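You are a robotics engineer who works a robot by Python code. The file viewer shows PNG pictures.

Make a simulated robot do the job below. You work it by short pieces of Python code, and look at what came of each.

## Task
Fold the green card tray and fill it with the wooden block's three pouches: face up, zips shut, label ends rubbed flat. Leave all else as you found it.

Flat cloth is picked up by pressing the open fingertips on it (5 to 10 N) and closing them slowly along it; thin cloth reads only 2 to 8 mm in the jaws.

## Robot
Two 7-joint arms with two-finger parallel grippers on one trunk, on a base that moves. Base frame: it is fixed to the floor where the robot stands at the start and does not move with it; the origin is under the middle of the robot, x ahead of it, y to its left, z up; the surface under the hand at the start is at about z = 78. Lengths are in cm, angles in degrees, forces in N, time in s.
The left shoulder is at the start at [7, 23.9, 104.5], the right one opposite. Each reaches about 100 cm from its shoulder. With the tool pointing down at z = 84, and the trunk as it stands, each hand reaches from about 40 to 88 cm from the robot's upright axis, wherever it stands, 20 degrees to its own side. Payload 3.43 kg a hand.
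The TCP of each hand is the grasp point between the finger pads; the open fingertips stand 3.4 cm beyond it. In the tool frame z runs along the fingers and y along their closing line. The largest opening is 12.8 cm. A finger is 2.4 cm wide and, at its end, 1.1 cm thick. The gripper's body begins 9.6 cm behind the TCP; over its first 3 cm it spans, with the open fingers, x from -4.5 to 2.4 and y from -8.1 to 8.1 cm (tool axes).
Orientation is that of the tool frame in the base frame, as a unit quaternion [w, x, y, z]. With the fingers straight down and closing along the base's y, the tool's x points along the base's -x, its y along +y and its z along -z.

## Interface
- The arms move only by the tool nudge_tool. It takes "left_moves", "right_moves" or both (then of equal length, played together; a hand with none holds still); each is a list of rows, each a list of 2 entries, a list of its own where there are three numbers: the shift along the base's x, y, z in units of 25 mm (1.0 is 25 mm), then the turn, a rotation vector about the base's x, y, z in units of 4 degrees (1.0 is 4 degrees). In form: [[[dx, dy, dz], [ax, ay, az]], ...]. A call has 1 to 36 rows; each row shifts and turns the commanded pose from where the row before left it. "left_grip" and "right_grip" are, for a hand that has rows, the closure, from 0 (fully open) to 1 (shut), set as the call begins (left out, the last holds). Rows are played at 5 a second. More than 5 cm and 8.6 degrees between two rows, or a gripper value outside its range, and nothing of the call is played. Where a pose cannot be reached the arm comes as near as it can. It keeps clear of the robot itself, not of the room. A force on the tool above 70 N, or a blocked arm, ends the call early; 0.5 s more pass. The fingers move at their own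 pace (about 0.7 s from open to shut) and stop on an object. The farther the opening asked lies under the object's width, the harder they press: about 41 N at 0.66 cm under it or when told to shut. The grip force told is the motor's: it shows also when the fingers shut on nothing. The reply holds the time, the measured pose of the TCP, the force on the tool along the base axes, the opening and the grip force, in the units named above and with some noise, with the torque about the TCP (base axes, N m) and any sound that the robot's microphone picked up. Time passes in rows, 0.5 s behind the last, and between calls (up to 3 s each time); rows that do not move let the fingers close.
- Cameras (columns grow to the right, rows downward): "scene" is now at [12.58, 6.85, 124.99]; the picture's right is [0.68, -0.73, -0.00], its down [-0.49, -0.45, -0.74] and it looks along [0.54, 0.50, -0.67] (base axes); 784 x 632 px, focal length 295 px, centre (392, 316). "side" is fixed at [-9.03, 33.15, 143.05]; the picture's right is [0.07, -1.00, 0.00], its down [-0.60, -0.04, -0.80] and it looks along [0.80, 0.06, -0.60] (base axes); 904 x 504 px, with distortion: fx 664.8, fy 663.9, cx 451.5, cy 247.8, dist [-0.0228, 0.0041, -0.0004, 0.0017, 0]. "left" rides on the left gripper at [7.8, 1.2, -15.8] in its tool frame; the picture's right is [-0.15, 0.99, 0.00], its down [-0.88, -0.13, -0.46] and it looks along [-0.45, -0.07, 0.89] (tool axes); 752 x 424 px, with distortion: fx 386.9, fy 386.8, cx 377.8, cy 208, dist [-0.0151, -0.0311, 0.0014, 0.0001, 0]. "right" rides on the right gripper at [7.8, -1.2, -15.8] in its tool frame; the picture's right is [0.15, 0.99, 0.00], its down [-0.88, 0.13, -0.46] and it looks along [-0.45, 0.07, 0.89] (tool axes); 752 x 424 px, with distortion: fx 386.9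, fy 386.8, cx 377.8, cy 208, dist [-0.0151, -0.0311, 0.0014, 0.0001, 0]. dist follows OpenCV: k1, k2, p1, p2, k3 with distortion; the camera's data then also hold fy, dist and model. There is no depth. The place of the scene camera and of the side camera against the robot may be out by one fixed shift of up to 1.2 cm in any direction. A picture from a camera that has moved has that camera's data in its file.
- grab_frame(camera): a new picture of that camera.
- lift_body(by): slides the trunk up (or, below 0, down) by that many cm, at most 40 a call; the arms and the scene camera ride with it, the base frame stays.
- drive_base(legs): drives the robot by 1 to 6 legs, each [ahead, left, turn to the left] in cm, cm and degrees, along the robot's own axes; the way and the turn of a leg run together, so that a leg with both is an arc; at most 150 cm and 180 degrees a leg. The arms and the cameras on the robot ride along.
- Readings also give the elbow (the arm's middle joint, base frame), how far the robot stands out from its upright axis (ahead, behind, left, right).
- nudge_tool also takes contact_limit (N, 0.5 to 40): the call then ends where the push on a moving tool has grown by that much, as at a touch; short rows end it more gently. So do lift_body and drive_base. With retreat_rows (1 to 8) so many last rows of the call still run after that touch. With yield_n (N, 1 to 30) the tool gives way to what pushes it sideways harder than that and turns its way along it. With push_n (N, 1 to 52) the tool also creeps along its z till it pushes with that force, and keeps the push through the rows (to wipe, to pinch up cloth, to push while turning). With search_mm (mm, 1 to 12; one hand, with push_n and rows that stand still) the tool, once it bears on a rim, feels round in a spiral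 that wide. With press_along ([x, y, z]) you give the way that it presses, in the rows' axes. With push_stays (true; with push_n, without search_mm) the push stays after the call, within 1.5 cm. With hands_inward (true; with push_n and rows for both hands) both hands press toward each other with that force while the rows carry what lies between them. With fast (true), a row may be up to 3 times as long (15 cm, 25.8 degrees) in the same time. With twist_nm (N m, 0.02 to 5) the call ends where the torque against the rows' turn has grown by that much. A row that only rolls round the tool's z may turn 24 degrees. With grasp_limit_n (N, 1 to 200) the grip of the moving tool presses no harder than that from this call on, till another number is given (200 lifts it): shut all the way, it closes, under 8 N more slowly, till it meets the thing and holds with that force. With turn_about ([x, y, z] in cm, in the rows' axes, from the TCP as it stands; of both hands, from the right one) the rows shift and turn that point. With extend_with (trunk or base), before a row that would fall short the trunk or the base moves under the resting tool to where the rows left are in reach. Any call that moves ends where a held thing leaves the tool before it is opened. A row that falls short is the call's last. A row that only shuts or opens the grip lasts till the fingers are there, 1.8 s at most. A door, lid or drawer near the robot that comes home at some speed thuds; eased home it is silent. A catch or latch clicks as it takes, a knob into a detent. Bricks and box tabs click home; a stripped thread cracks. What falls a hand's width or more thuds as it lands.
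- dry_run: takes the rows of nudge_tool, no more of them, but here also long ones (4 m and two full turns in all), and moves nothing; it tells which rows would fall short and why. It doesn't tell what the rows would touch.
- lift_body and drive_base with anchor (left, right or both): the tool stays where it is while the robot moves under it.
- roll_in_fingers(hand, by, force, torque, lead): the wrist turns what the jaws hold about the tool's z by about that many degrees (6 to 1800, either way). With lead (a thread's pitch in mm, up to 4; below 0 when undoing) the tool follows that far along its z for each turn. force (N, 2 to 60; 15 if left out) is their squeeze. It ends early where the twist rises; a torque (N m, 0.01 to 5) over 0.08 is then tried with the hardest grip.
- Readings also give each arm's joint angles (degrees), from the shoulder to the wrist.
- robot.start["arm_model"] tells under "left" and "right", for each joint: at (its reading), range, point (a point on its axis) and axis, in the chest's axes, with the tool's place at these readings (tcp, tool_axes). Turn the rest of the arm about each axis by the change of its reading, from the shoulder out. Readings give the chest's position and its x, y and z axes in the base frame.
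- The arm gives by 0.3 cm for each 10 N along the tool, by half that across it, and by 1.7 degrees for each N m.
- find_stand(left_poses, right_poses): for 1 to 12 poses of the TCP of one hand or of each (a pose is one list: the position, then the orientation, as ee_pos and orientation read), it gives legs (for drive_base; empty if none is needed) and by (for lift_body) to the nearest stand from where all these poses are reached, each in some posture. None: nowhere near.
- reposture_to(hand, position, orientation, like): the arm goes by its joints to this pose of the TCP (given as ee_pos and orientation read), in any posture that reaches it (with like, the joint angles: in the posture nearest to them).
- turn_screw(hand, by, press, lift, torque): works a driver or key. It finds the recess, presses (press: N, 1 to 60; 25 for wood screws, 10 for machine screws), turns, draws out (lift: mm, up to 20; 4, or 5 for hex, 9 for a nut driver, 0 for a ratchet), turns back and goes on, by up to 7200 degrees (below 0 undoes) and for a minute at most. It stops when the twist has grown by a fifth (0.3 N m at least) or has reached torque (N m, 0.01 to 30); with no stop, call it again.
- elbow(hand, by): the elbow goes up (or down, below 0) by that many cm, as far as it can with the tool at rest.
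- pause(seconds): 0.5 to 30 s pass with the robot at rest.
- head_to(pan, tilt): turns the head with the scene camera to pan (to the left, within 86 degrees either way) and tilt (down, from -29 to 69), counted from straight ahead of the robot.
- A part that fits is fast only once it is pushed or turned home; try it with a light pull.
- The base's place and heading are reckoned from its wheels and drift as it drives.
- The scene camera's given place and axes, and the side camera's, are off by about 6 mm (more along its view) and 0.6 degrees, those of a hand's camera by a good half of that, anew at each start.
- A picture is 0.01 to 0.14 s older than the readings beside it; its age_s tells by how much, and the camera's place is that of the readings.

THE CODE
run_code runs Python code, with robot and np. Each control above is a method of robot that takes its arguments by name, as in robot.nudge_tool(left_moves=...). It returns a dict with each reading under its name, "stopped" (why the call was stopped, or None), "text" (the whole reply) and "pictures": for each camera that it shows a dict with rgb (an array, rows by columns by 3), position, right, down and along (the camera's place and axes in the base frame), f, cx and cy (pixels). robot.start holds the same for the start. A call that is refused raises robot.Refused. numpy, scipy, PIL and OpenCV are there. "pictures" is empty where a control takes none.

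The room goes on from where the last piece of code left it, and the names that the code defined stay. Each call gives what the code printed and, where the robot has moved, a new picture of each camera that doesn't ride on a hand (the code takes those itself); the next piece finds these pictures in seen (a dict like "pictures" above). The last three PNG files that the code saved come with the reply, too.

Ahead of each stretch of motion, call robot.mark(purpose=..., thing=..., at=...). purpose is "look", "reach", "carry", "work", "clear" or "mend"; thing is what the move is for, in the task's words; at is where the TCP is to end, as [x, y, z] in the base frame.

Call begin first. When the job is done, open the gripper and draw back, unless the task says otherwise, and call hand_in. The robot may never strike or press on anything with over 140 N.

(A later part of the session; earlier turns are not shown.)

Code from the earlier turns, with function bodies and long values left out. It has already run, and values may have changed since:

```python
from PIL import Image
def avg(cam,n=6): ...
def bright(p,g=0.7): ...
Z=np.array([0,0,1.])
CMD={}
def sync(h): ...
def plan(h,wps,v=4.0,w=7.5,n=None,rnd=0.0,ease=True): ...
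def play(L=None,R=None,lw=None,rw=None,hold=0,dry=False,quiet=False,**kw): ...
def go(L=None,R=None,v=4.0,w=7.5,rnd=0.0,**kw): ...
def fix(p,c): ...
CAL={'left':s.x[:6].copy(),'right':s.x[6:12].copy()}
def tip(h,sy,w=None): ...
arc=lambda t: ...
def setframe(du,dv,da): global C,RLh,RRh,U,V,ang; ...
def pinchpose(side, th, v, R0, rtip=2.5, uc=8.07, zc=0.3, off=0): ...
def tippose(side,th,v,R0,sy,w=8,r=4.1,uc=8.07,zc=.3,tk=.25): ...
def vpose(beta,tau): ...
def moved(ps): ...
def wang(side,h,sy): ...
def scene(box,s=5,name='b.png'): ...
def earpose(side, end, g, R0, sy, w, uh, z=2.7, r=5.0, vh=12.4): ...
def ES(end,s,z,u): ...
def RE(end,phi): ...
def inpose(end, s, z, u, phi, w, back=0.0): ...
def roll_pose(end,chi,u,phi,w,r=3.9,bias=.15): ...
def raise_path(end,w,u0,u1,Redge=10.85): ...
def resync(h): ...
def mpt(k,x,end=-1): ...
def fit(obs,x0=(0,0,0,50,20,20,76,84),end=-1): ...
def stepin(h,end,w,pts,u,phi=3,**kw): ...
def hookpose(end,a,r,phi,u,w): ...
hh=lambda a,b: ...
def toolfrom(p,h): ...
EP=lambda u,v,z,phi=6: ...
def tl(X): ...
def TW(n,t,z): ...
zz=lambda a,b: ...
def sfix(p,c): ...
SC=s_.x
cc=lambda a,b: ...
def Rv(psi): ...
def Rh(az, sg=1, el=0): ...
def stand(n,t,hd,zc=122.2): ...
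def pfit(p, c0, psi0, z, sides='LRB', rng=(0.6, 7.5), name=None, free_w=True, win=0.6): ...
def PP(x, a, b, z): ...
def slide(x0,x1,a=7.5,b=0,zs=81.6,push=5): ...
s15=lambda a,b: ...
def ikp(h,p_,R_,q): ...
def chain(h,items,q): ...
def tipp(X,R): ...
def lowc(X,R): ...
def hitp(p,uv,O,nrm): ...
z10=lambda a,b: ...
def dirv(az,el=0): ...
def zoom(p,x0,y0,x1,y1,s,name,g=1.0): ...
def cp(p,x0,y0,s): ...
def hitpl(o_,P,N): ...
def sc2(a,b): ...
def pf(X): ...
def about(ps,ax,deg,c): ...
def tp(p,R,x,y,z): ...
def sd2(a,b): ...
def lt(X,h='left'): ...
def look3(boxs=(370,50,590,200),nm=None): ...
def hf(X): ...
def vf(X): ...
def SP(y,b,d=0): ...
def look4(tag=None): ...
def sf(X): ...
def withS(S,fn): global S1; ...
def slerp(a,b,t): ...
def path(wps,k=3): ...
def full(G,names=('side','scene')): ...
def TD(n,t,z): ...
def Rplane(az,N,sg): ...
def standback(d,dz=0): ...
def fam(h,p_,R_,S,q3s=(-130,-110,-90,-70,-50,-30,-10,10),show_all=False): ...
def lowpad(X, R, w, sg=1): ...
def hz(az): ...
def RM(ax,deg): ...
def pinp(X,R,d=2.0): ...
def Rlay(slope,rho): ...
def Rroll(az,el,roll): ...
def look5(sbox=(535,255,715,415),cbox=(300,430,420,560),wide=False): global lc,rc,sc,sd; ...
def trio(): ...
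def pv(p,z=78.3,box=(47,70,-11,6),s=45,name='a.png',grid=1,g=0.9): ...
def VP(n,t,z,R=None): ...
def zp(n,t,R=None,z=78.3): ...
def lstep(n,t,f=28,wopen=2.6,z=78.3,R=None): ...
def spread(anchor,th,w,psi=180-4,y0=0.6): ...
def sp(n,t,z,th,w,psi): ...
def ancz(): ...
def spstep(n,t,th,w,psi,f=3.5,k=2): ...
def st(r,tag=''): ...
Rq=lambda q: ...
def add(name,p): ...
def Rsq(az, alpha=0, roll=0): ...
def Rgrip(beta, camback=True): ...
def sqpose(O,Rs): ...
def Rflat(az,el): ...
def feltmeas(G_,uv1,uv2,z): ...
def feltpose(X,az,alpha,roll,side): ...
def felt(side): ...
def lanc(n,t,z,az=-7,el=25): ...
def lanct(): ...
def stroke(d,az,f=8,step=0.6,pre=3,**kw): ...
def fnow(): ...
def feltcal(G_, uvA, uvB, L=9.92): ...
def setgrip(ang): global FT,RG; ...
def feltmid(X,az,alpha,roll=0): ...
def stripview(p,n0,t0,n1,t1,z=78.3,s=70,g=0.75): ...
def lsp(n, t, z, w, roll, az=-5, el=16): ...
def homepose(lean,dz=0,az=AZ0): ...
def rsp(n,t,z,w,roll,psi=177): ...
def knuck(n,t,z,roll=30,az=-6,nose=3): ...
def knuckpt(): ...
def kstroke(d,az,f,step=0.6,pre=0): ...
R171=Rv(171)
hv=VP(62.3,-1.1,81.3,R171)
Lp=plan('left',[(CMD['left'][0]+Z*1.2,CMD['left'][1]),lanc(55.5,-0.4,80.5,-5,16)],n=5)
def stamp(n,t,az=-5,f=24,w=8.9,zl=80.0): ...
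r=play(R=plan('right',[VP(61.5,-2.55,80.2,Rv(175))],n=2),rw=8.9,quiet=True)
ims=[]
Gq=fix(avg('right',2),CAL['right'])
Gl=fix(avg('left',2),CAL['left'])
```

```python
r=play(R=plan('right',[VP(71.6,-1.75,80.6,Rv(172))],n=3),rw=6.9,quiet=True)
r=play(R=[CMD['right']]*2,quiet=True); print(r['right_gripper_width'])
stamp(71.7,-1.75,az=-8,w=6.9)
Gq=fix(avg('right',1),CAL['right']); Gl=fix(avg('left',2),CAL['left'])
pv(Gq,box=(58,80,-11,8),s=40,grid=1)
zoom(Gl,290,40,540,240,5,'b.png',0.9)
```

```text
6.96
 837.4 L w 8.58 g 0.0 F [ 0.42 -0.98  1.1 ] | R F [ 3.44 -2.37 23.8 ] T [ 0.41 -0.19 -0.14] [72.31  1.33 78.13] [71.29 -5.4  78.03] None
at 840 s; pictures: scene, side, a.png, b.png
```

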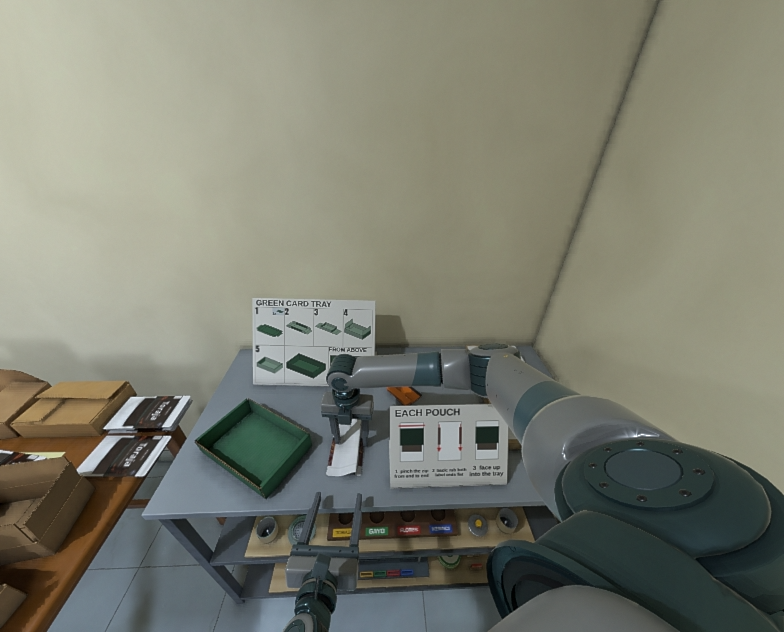

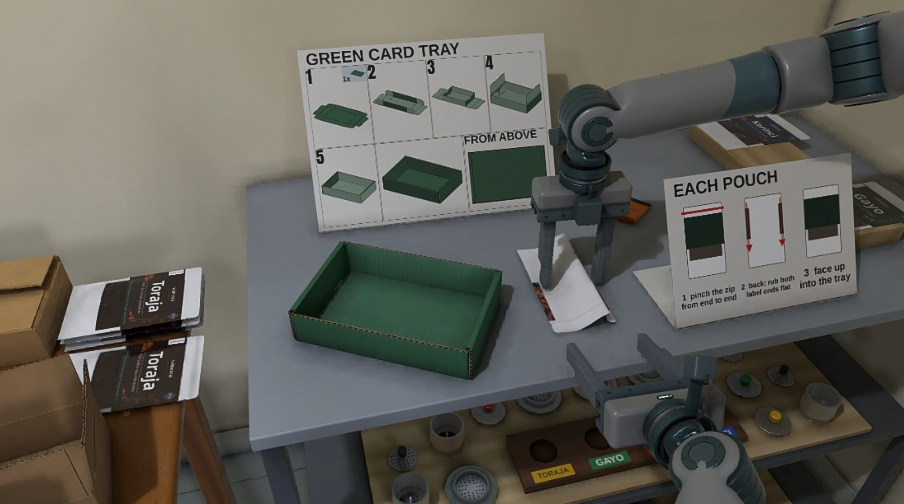

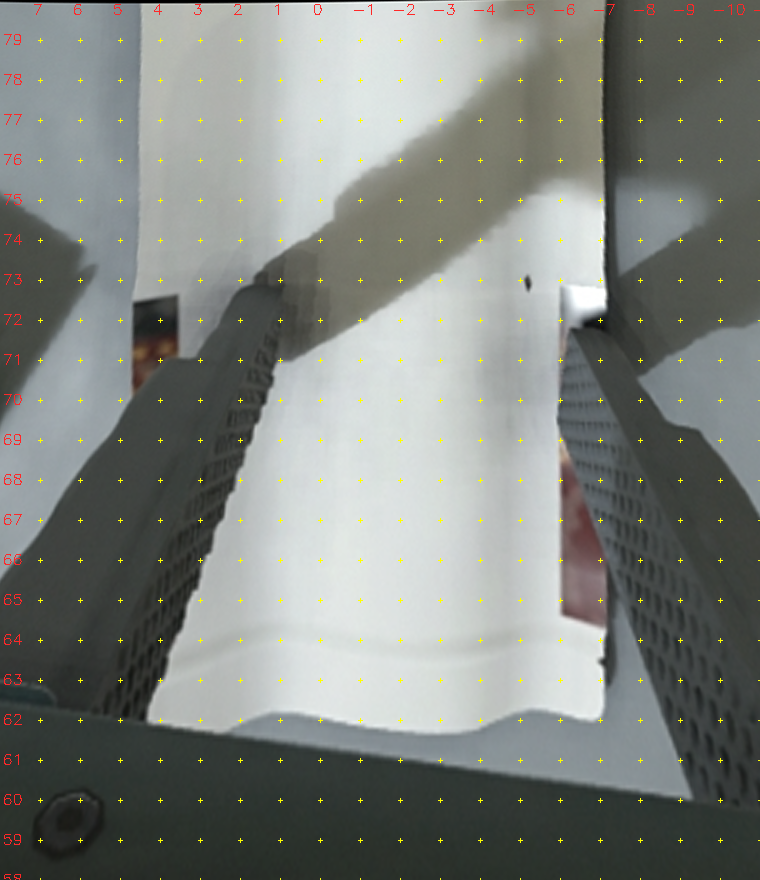

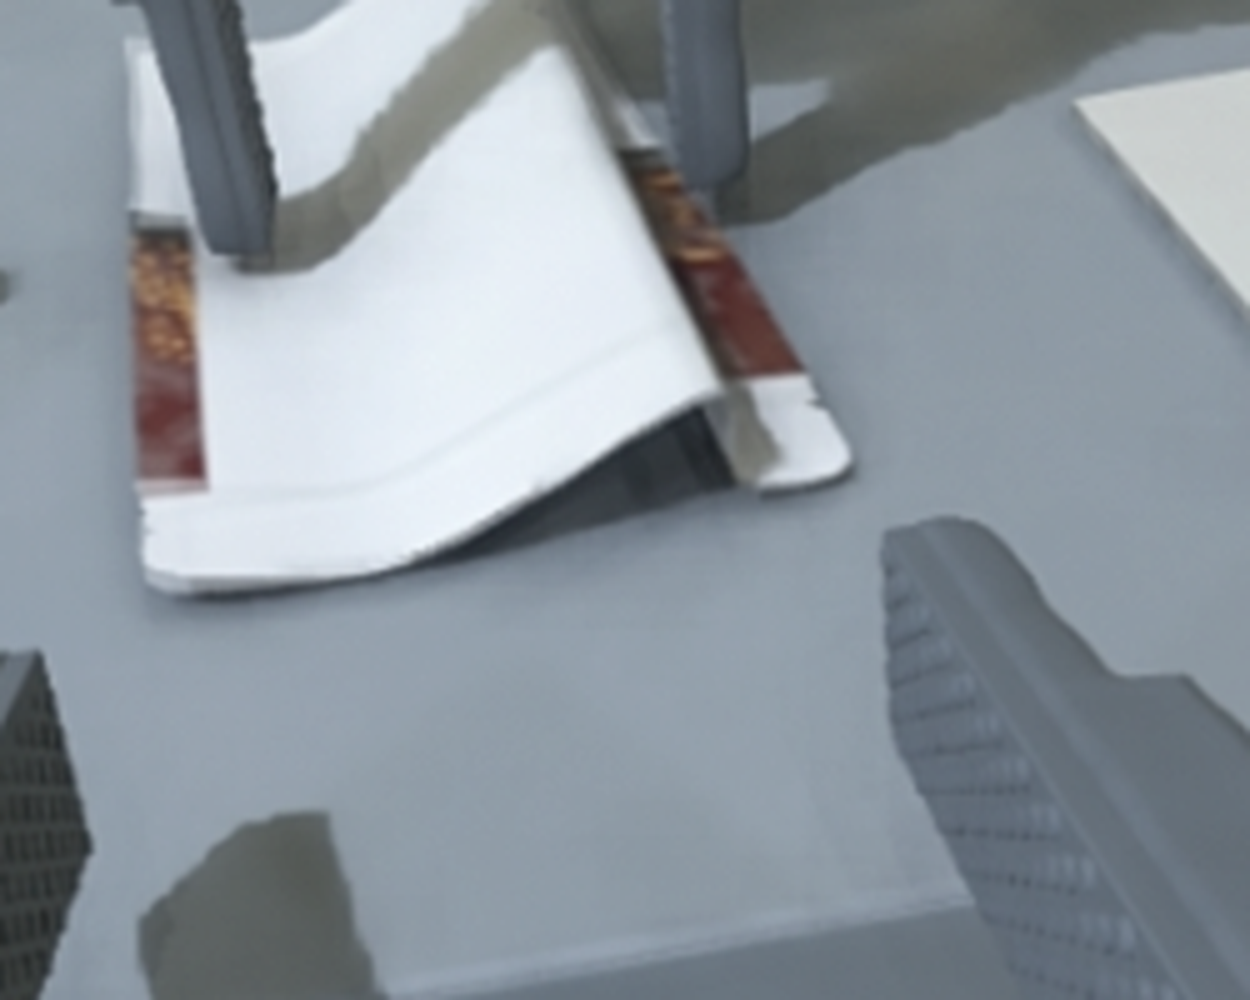

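```python
Gq=fix(avg('right',1),CAL['right']); Gl=fix(avg('left',1),CAL['left']); Gd=avg('side',2)
Image.fromarray(np.hstack([pv(Gq,box=(58,83,-11,8),s=34,name=None),pv(Gl,box=(58,83,-11,8),s=34,name=None)])).save('a.png')
zoom(Gl,290,40,540,240,5,'b.png',0.9); zoom(Gd,500,220,640,345,8,'c.png',0.9)
```

```text
at 840 s; pictures: a.png, b.png, c.png
```

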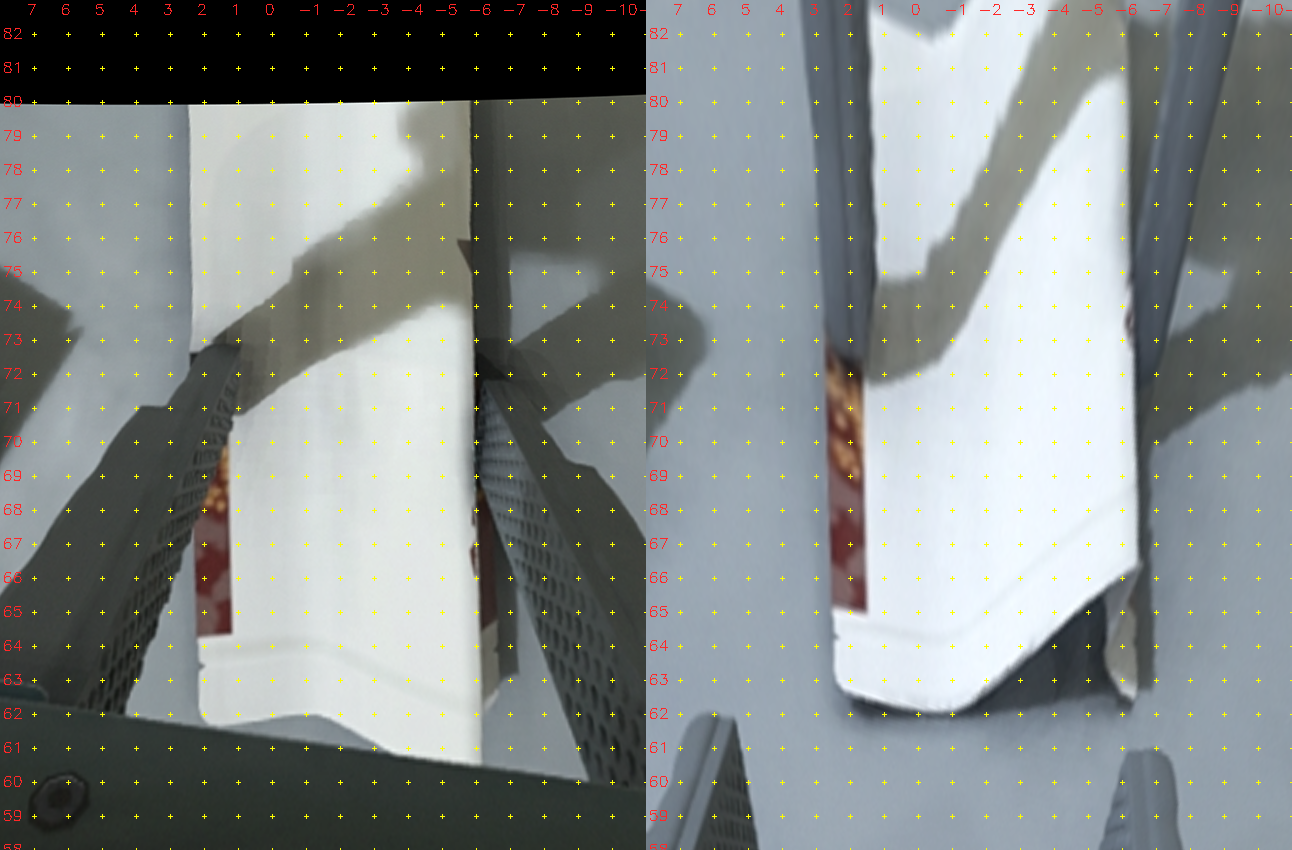

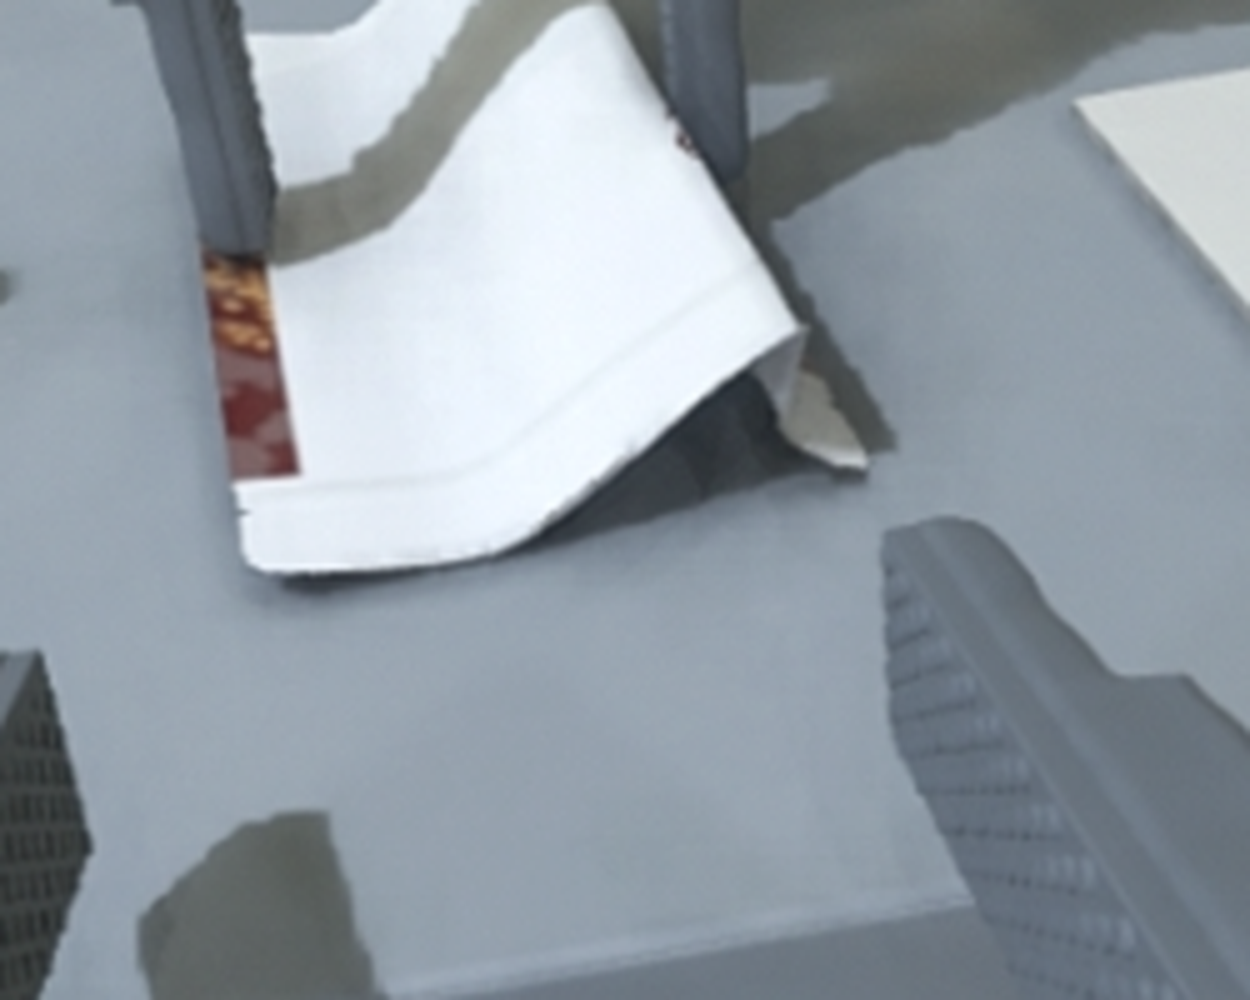

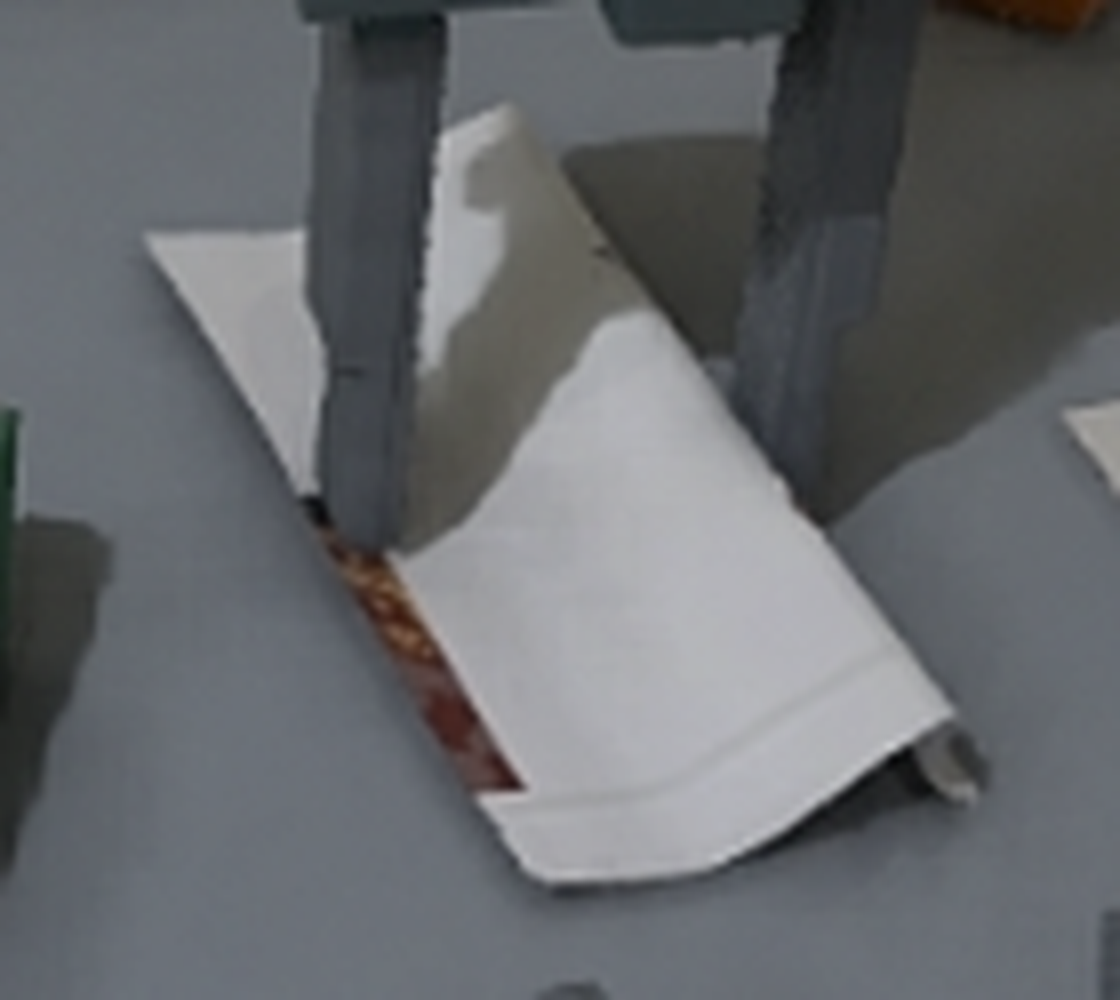

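```python
R180=Rv(180)
a0=VP(71.4,-2.2,79.9,R180); a1=VP(71.4,-2.2,78.45,R180)
robot.mark(purpose='mend',thing='pouch, draw it flat',at=list(map(float,a1[0])))
r=play(R=[slerp(CMD['right'],a0,0.5),a0]+[slerp(a0,a1,x) for x in (0.35,0.7,1)],quiet=True); st(r)
r=play(R=[CMD['right']]*2,push_n=3.5,quiet=True); st(r)
Gl0=fix(avg('left',1),CAL['left'])
for w in (8.0,9.0,9.8):
    r=play(R=[CMD['right']],rw=w,push_n=3.5,quiet=True); st(r)
Gq=fix(avg('right',1),CAL['right']); Gl=fix(avg('left',1),CAL['left'])
Image.fromarray(np.hstack([pv(Gq,box=(58,83,-11,8),s=34,name=None),pv(Gl,box=(58,83,-11,8),s=34,name=None)])).save('a.png')
zoom(Gl0,290,40,540,240,4,'b.png',0.9)
```

```text
841.3 L w 8.58 g 0.2 F [ 0.5   0.57 -0.8 ] | R F [ 0.34 -1.89 21.2 ] T [-0.07  0.1  -0.01] [71.2   1.43 78.08] [71.23 -5.45 78.14] None
 842.5 L w 8.58 g 0.1 F [ 0.09  0.6  -0.6 ] | R F [0.19 0.26 3.9 ] T [0.15 0.01 0.03] [71.11  1.29 78.19] [71.16 -5.57 78.25] None
 843.5 L w 8.58 g 0.1 F [-0.32  0.31  0.1 ] | R F [ 0.86 -0.59  2.1 ] T [ 0.13 -0.06 -0.04] [71.07  1.82 78.11] [71.13 -6.16 78.19] None
 844.4 L w 8.58 g 0.0 F [-0.1   0.03 -1.2 ] | R F [ 0.19 -0.38  2.2 ] T [ 0.09 -0.04  0.02] [71.08  2.27 78.11] [71.15 -6.69 78.15] None
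 845.3 L w 8.58 g 0.0 F [-0.25 -0.13 -0.5 ] | R F [ 0.24 -1.23  4.2 ] T [ 0.24 -0.    0.01] [71.12  2.76 78.1 ] [71.19 -7.1  78.18] None
at 846 s; pictures: scene, side, a.png, b.png
```

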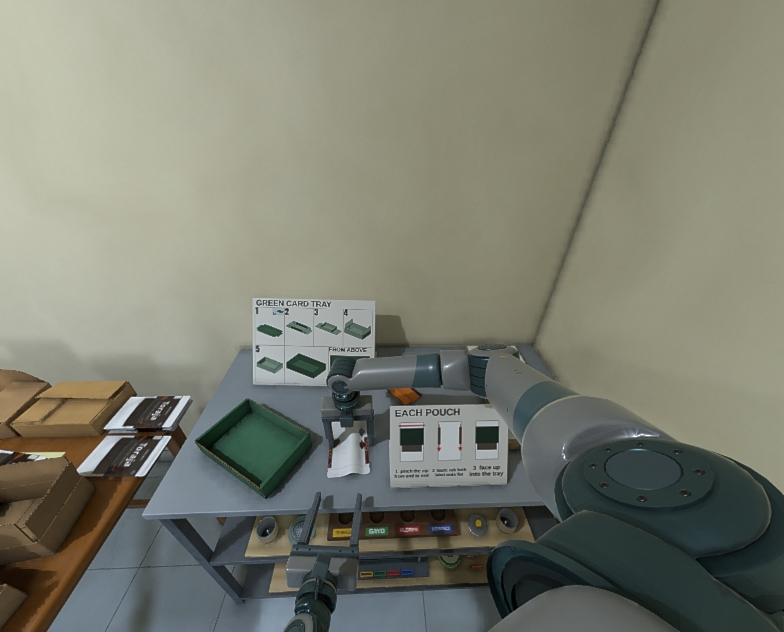

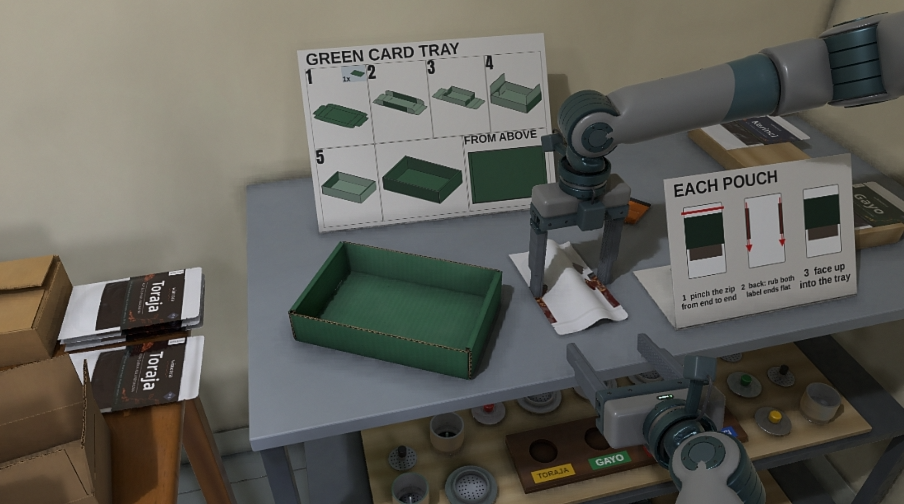

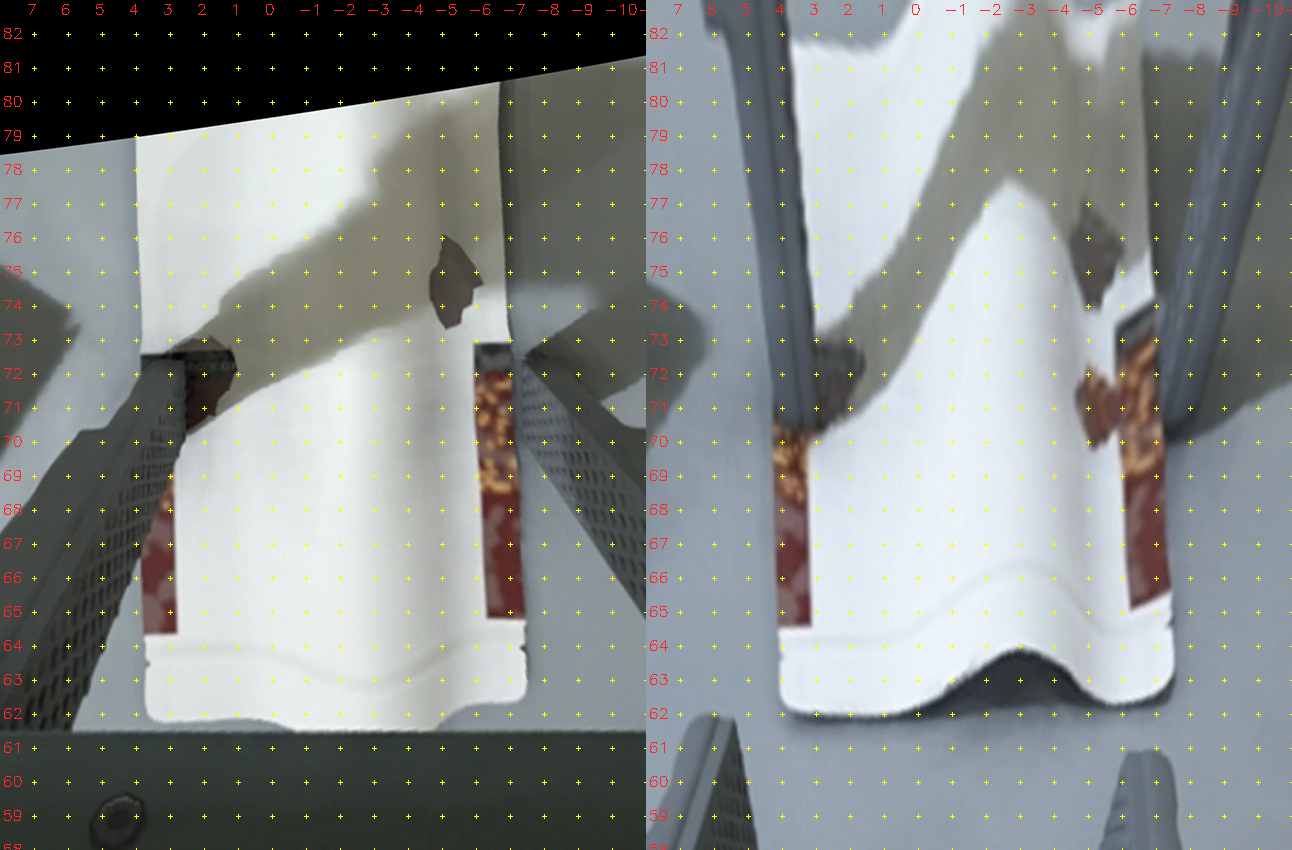

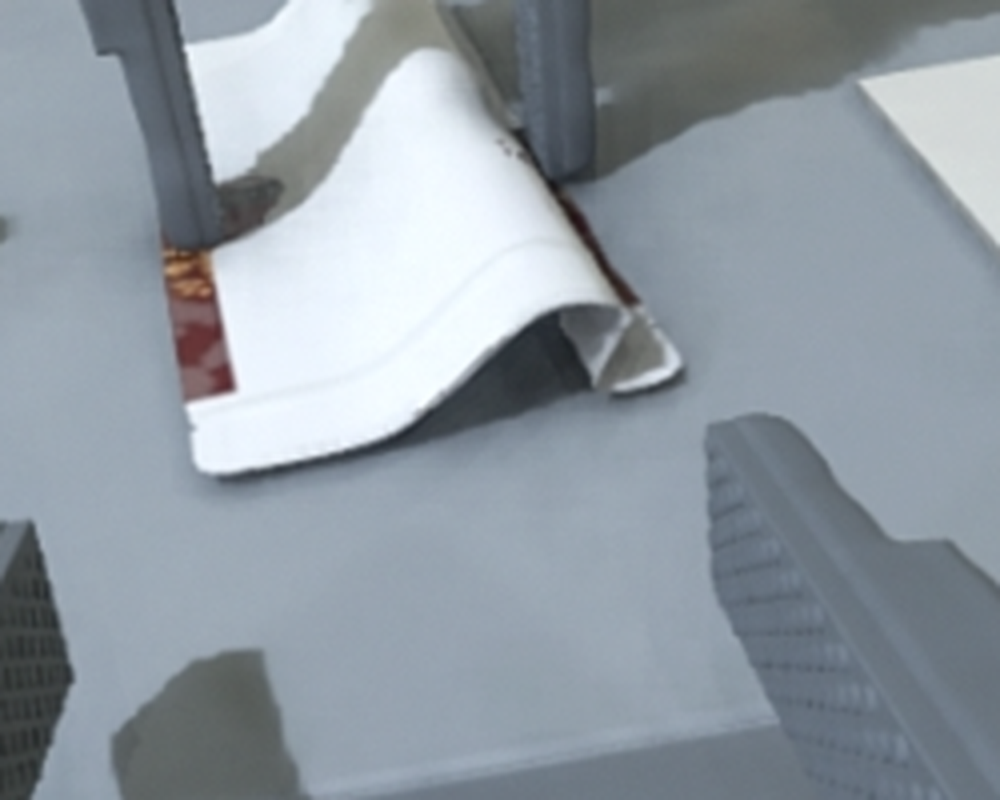

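```python
def bladegrip(Fm,az,z,lever=2.8,beta=0): return tipp(TW(Fm[0],Fm[1],z)-hz(az)*lever,Rsq(az,0)@Rgrip(beta,False))
pre=bladegrip((91.9,-21.7),-50.5,82.0)
robot.mark(purpose='reach',thing='squeegee',at=list(map(float,bladegrip((91.9,-21.7),-50.5,78.25)[0])))
sync('right'); c=CMD['right']
r=play(R=[(c[0]+Z*0.4,c[1]),(c[0]+Z*1.4,c[1]),(c[0]+Z*3.2,c[1])]+[],quiet=True)
r=go(R=[tipp(TW(81,-7,85),slerp(c,pre,0.5)[1]),pre],v=3.5,w=7,rnd=3,rw=11.6,quiet=True); st(r)
Gq=fix(avg('right',2),CAL['right']); Gl=fix(avg('left',1),CAL['left'])
pv(Gq,z=78.4,box=(81,99,-29,-9),s=40,name='a.png')
zoom(Gl,290,40,540,240,4,'b.png',0.9)
```

```text
850.4 L w 8.58 g 0.1 F [ 0.29 -0.09  0.  ] | R F [-0.41 -0.29  0.8 ] T [ 0.   -0.02  0.01] [ 94.29 -16.12  81.86] [ 85.27 -23.5   81.94] None
at 850 s; pictures: scene, side, a.png, b.png
```

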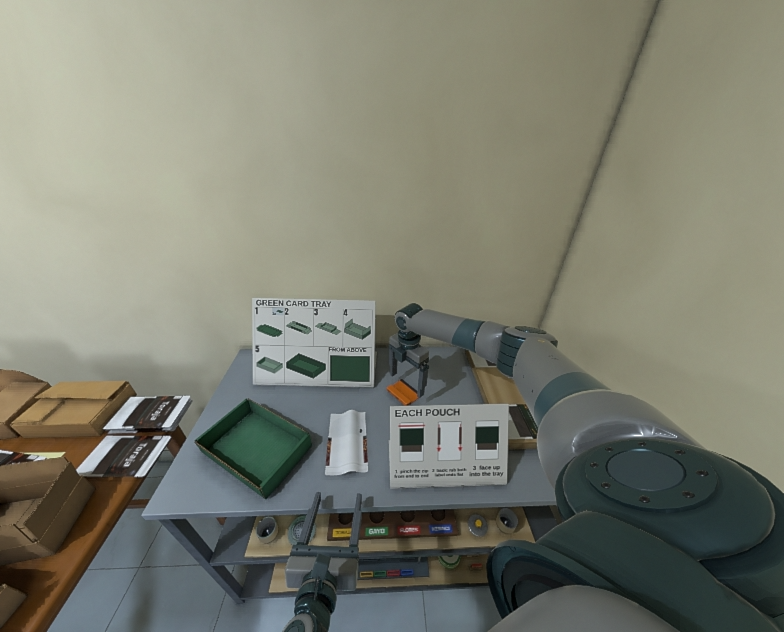

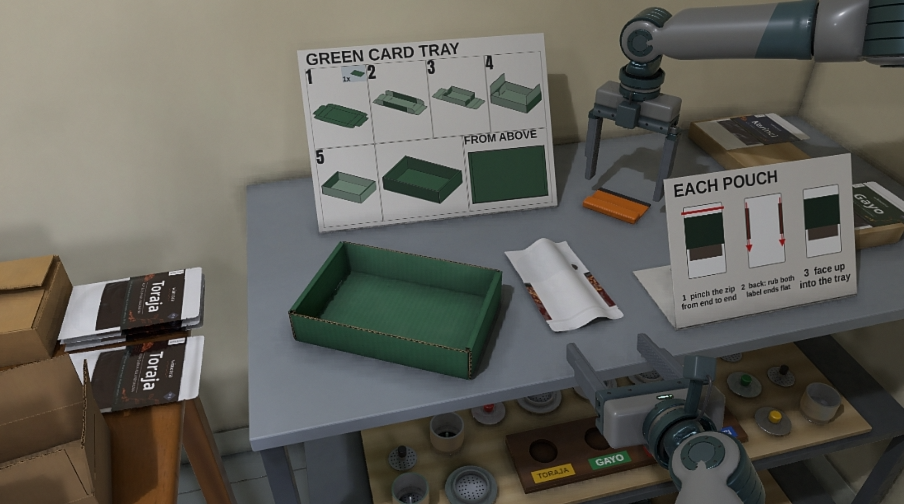

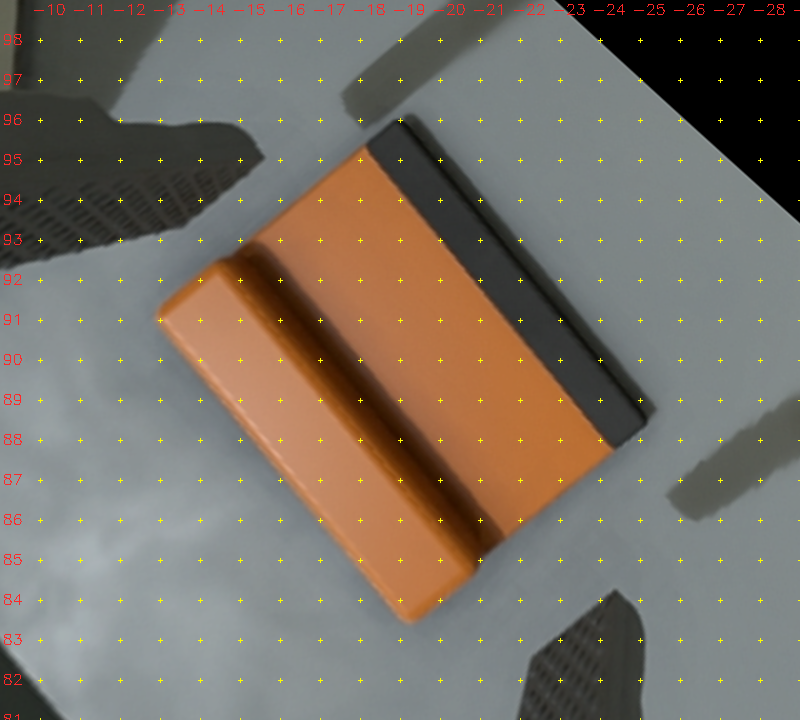

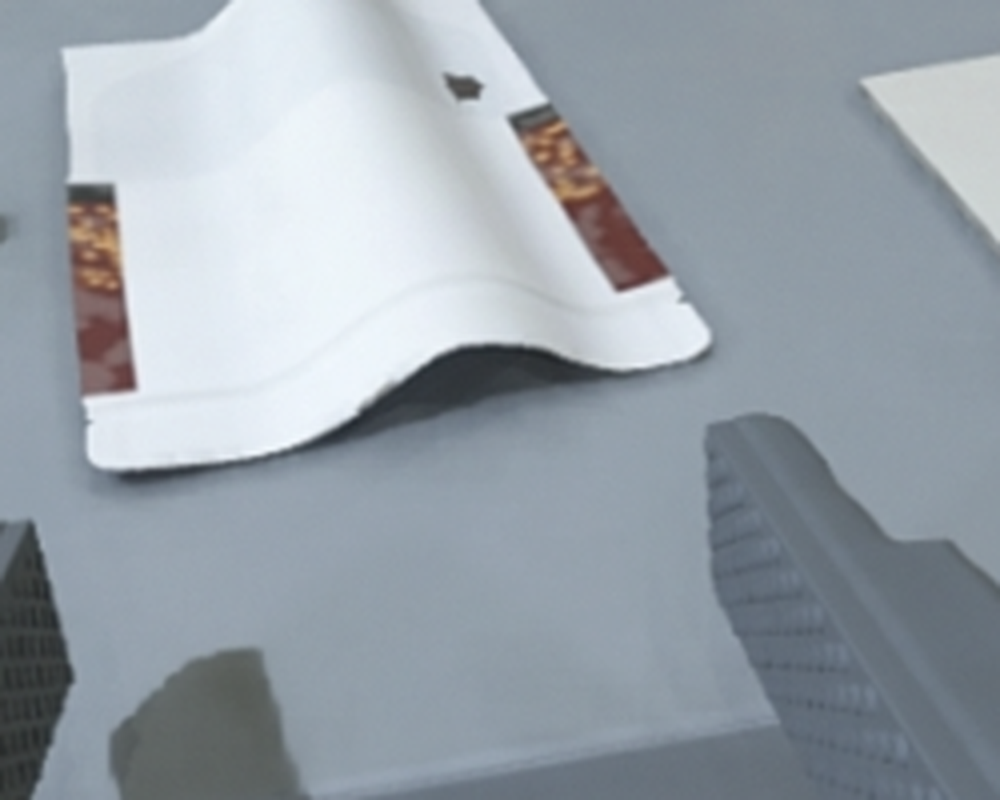

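```python
HOMEF=(92.2,-22.1); AZ0=-51
g=bladegrip(HOMEF,AZ0,78.42,3.1,-2)
r=go(R=[(g[0]+Z*0.8,g[1]),g],v=1.3,quiet=True); st(r)
r=play(R=[CMD['right']]*3,rw=0,grasp_limit_n=200,quiet=True); st(r); print(r['right_gripper_width'],r['right_grip_force'])
Gq=fix(avg('right',2),CAL['right']); PICK2=CMD['right']
Image.fromarray(bright(Gq,0.8)['rgb']).resize((1504,848),Image.LANCZOS).save('c.png')
Gs=sfix(avg('scene',3),SC); Gl=fix(avg('left',2),CAL['left'])
Image.fromarray(np.hstack([pv(Gs,box=(58,84,-10,8),s=34,name=None),pv(Gl,box=(58,84,-10,8),s=34,name=None)])).save('a.png')
```

```text
851.6 L w 8.58 g 0.0 F [ 0.22  0.35 -0.4 ] | R F [0.47 0.16 0.3 ] T [-0.01 -0.01 -0.01] [ 94.48 -16.16  78.16] [ 85.43 -23.5   78.23] None
 852.8 L w 8.58 g 0.0 F [-0.1   0.03 -0.9 ] | R F [-0.75 -0.39  0.7 ] T [ 0.04 -0.    0.  ] [ 93.81 -16.77  78.14] [ 86.18 -22.97  78.22] None
9.83 41.7
at 853 s; pictures: scene, side, c.png, a.png
```

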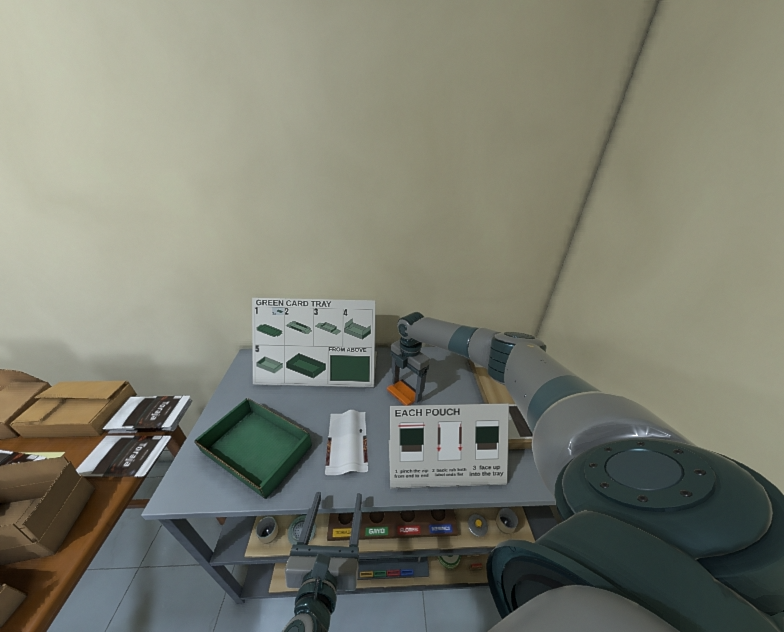

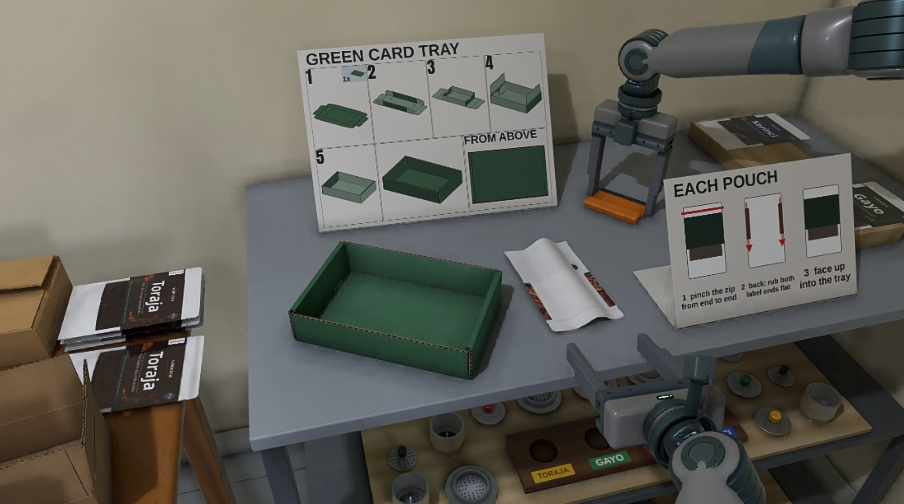

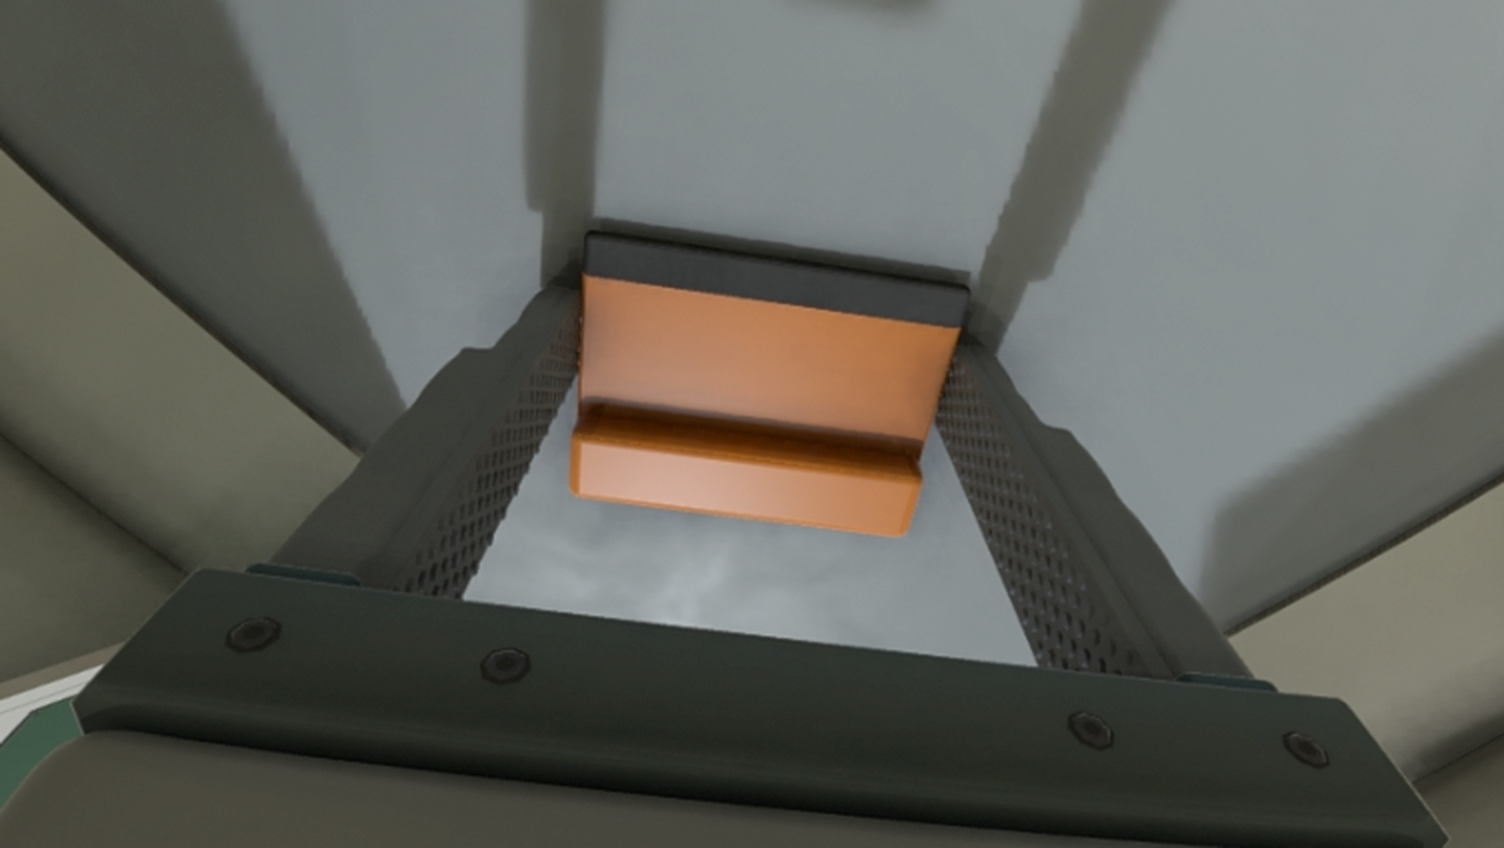

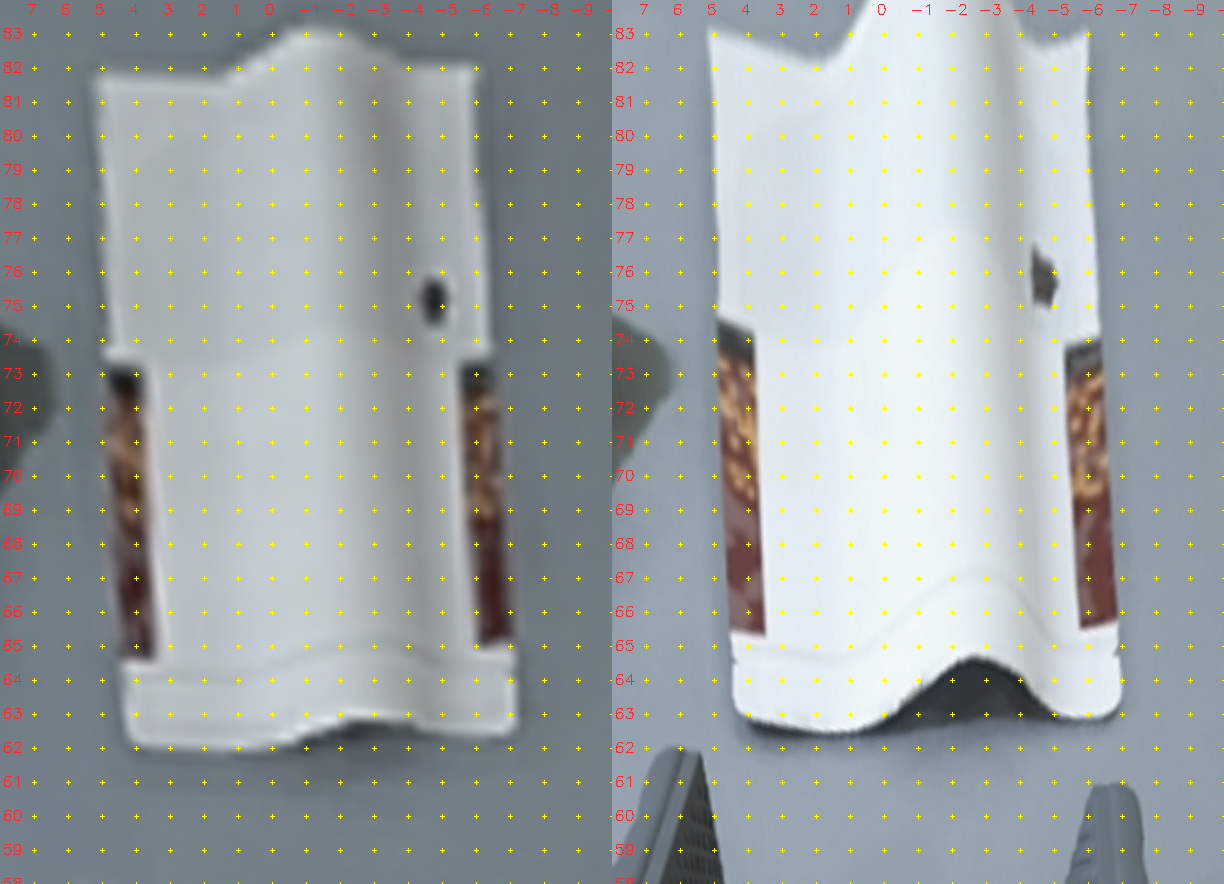

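```python
c=CMD['right']; g2=(c[0]+Z*0.3,c[1])
r=play(R=[c,g2],rw=10.5,quiet=True); st(r)
zz=(tip('right',1)[2]+tip('right',-1)[2])/2; print(zz)
g2=(g2[0]+Z*np.clip(78.44-zz,-0.15,0.25),c[1])
r=play(R=[g2]*3,rw=0,quiet=True); st(r); print(r['right_gripper_width'],r['right_grip_force'])
Gq=fix(avg('right',2),CAL['right']); PICK2=CMD['right']
Image.fromarray(bright(Gq,0.8)['rgb']).resize((1504,848),Image.LANCZOS).save('c.png')
```

```text
853.7 L w 8.58 g 0.1 F [-0.12 -0.7  -0.2 ] | R F [0.44 0.38 0.3 ] T [ 0.02 -0.02  0.01] [ 94.16 -16.6   78.39] [ 86.04 -23.19  78.46] None
78.42248360440844
 855.1 L w 8.58 g 0.1 F [ 0.51 -0.69 -1.2 ] | R F [ 0.06 -0.13  0.5 ] T [ 0.    0.01 -0.02] [ 90.22 -19.84  78.65] [ 90.2  -19.86  78.65] None
0.02 31.9
at 855 s; pictures: scene, side, c.png
```

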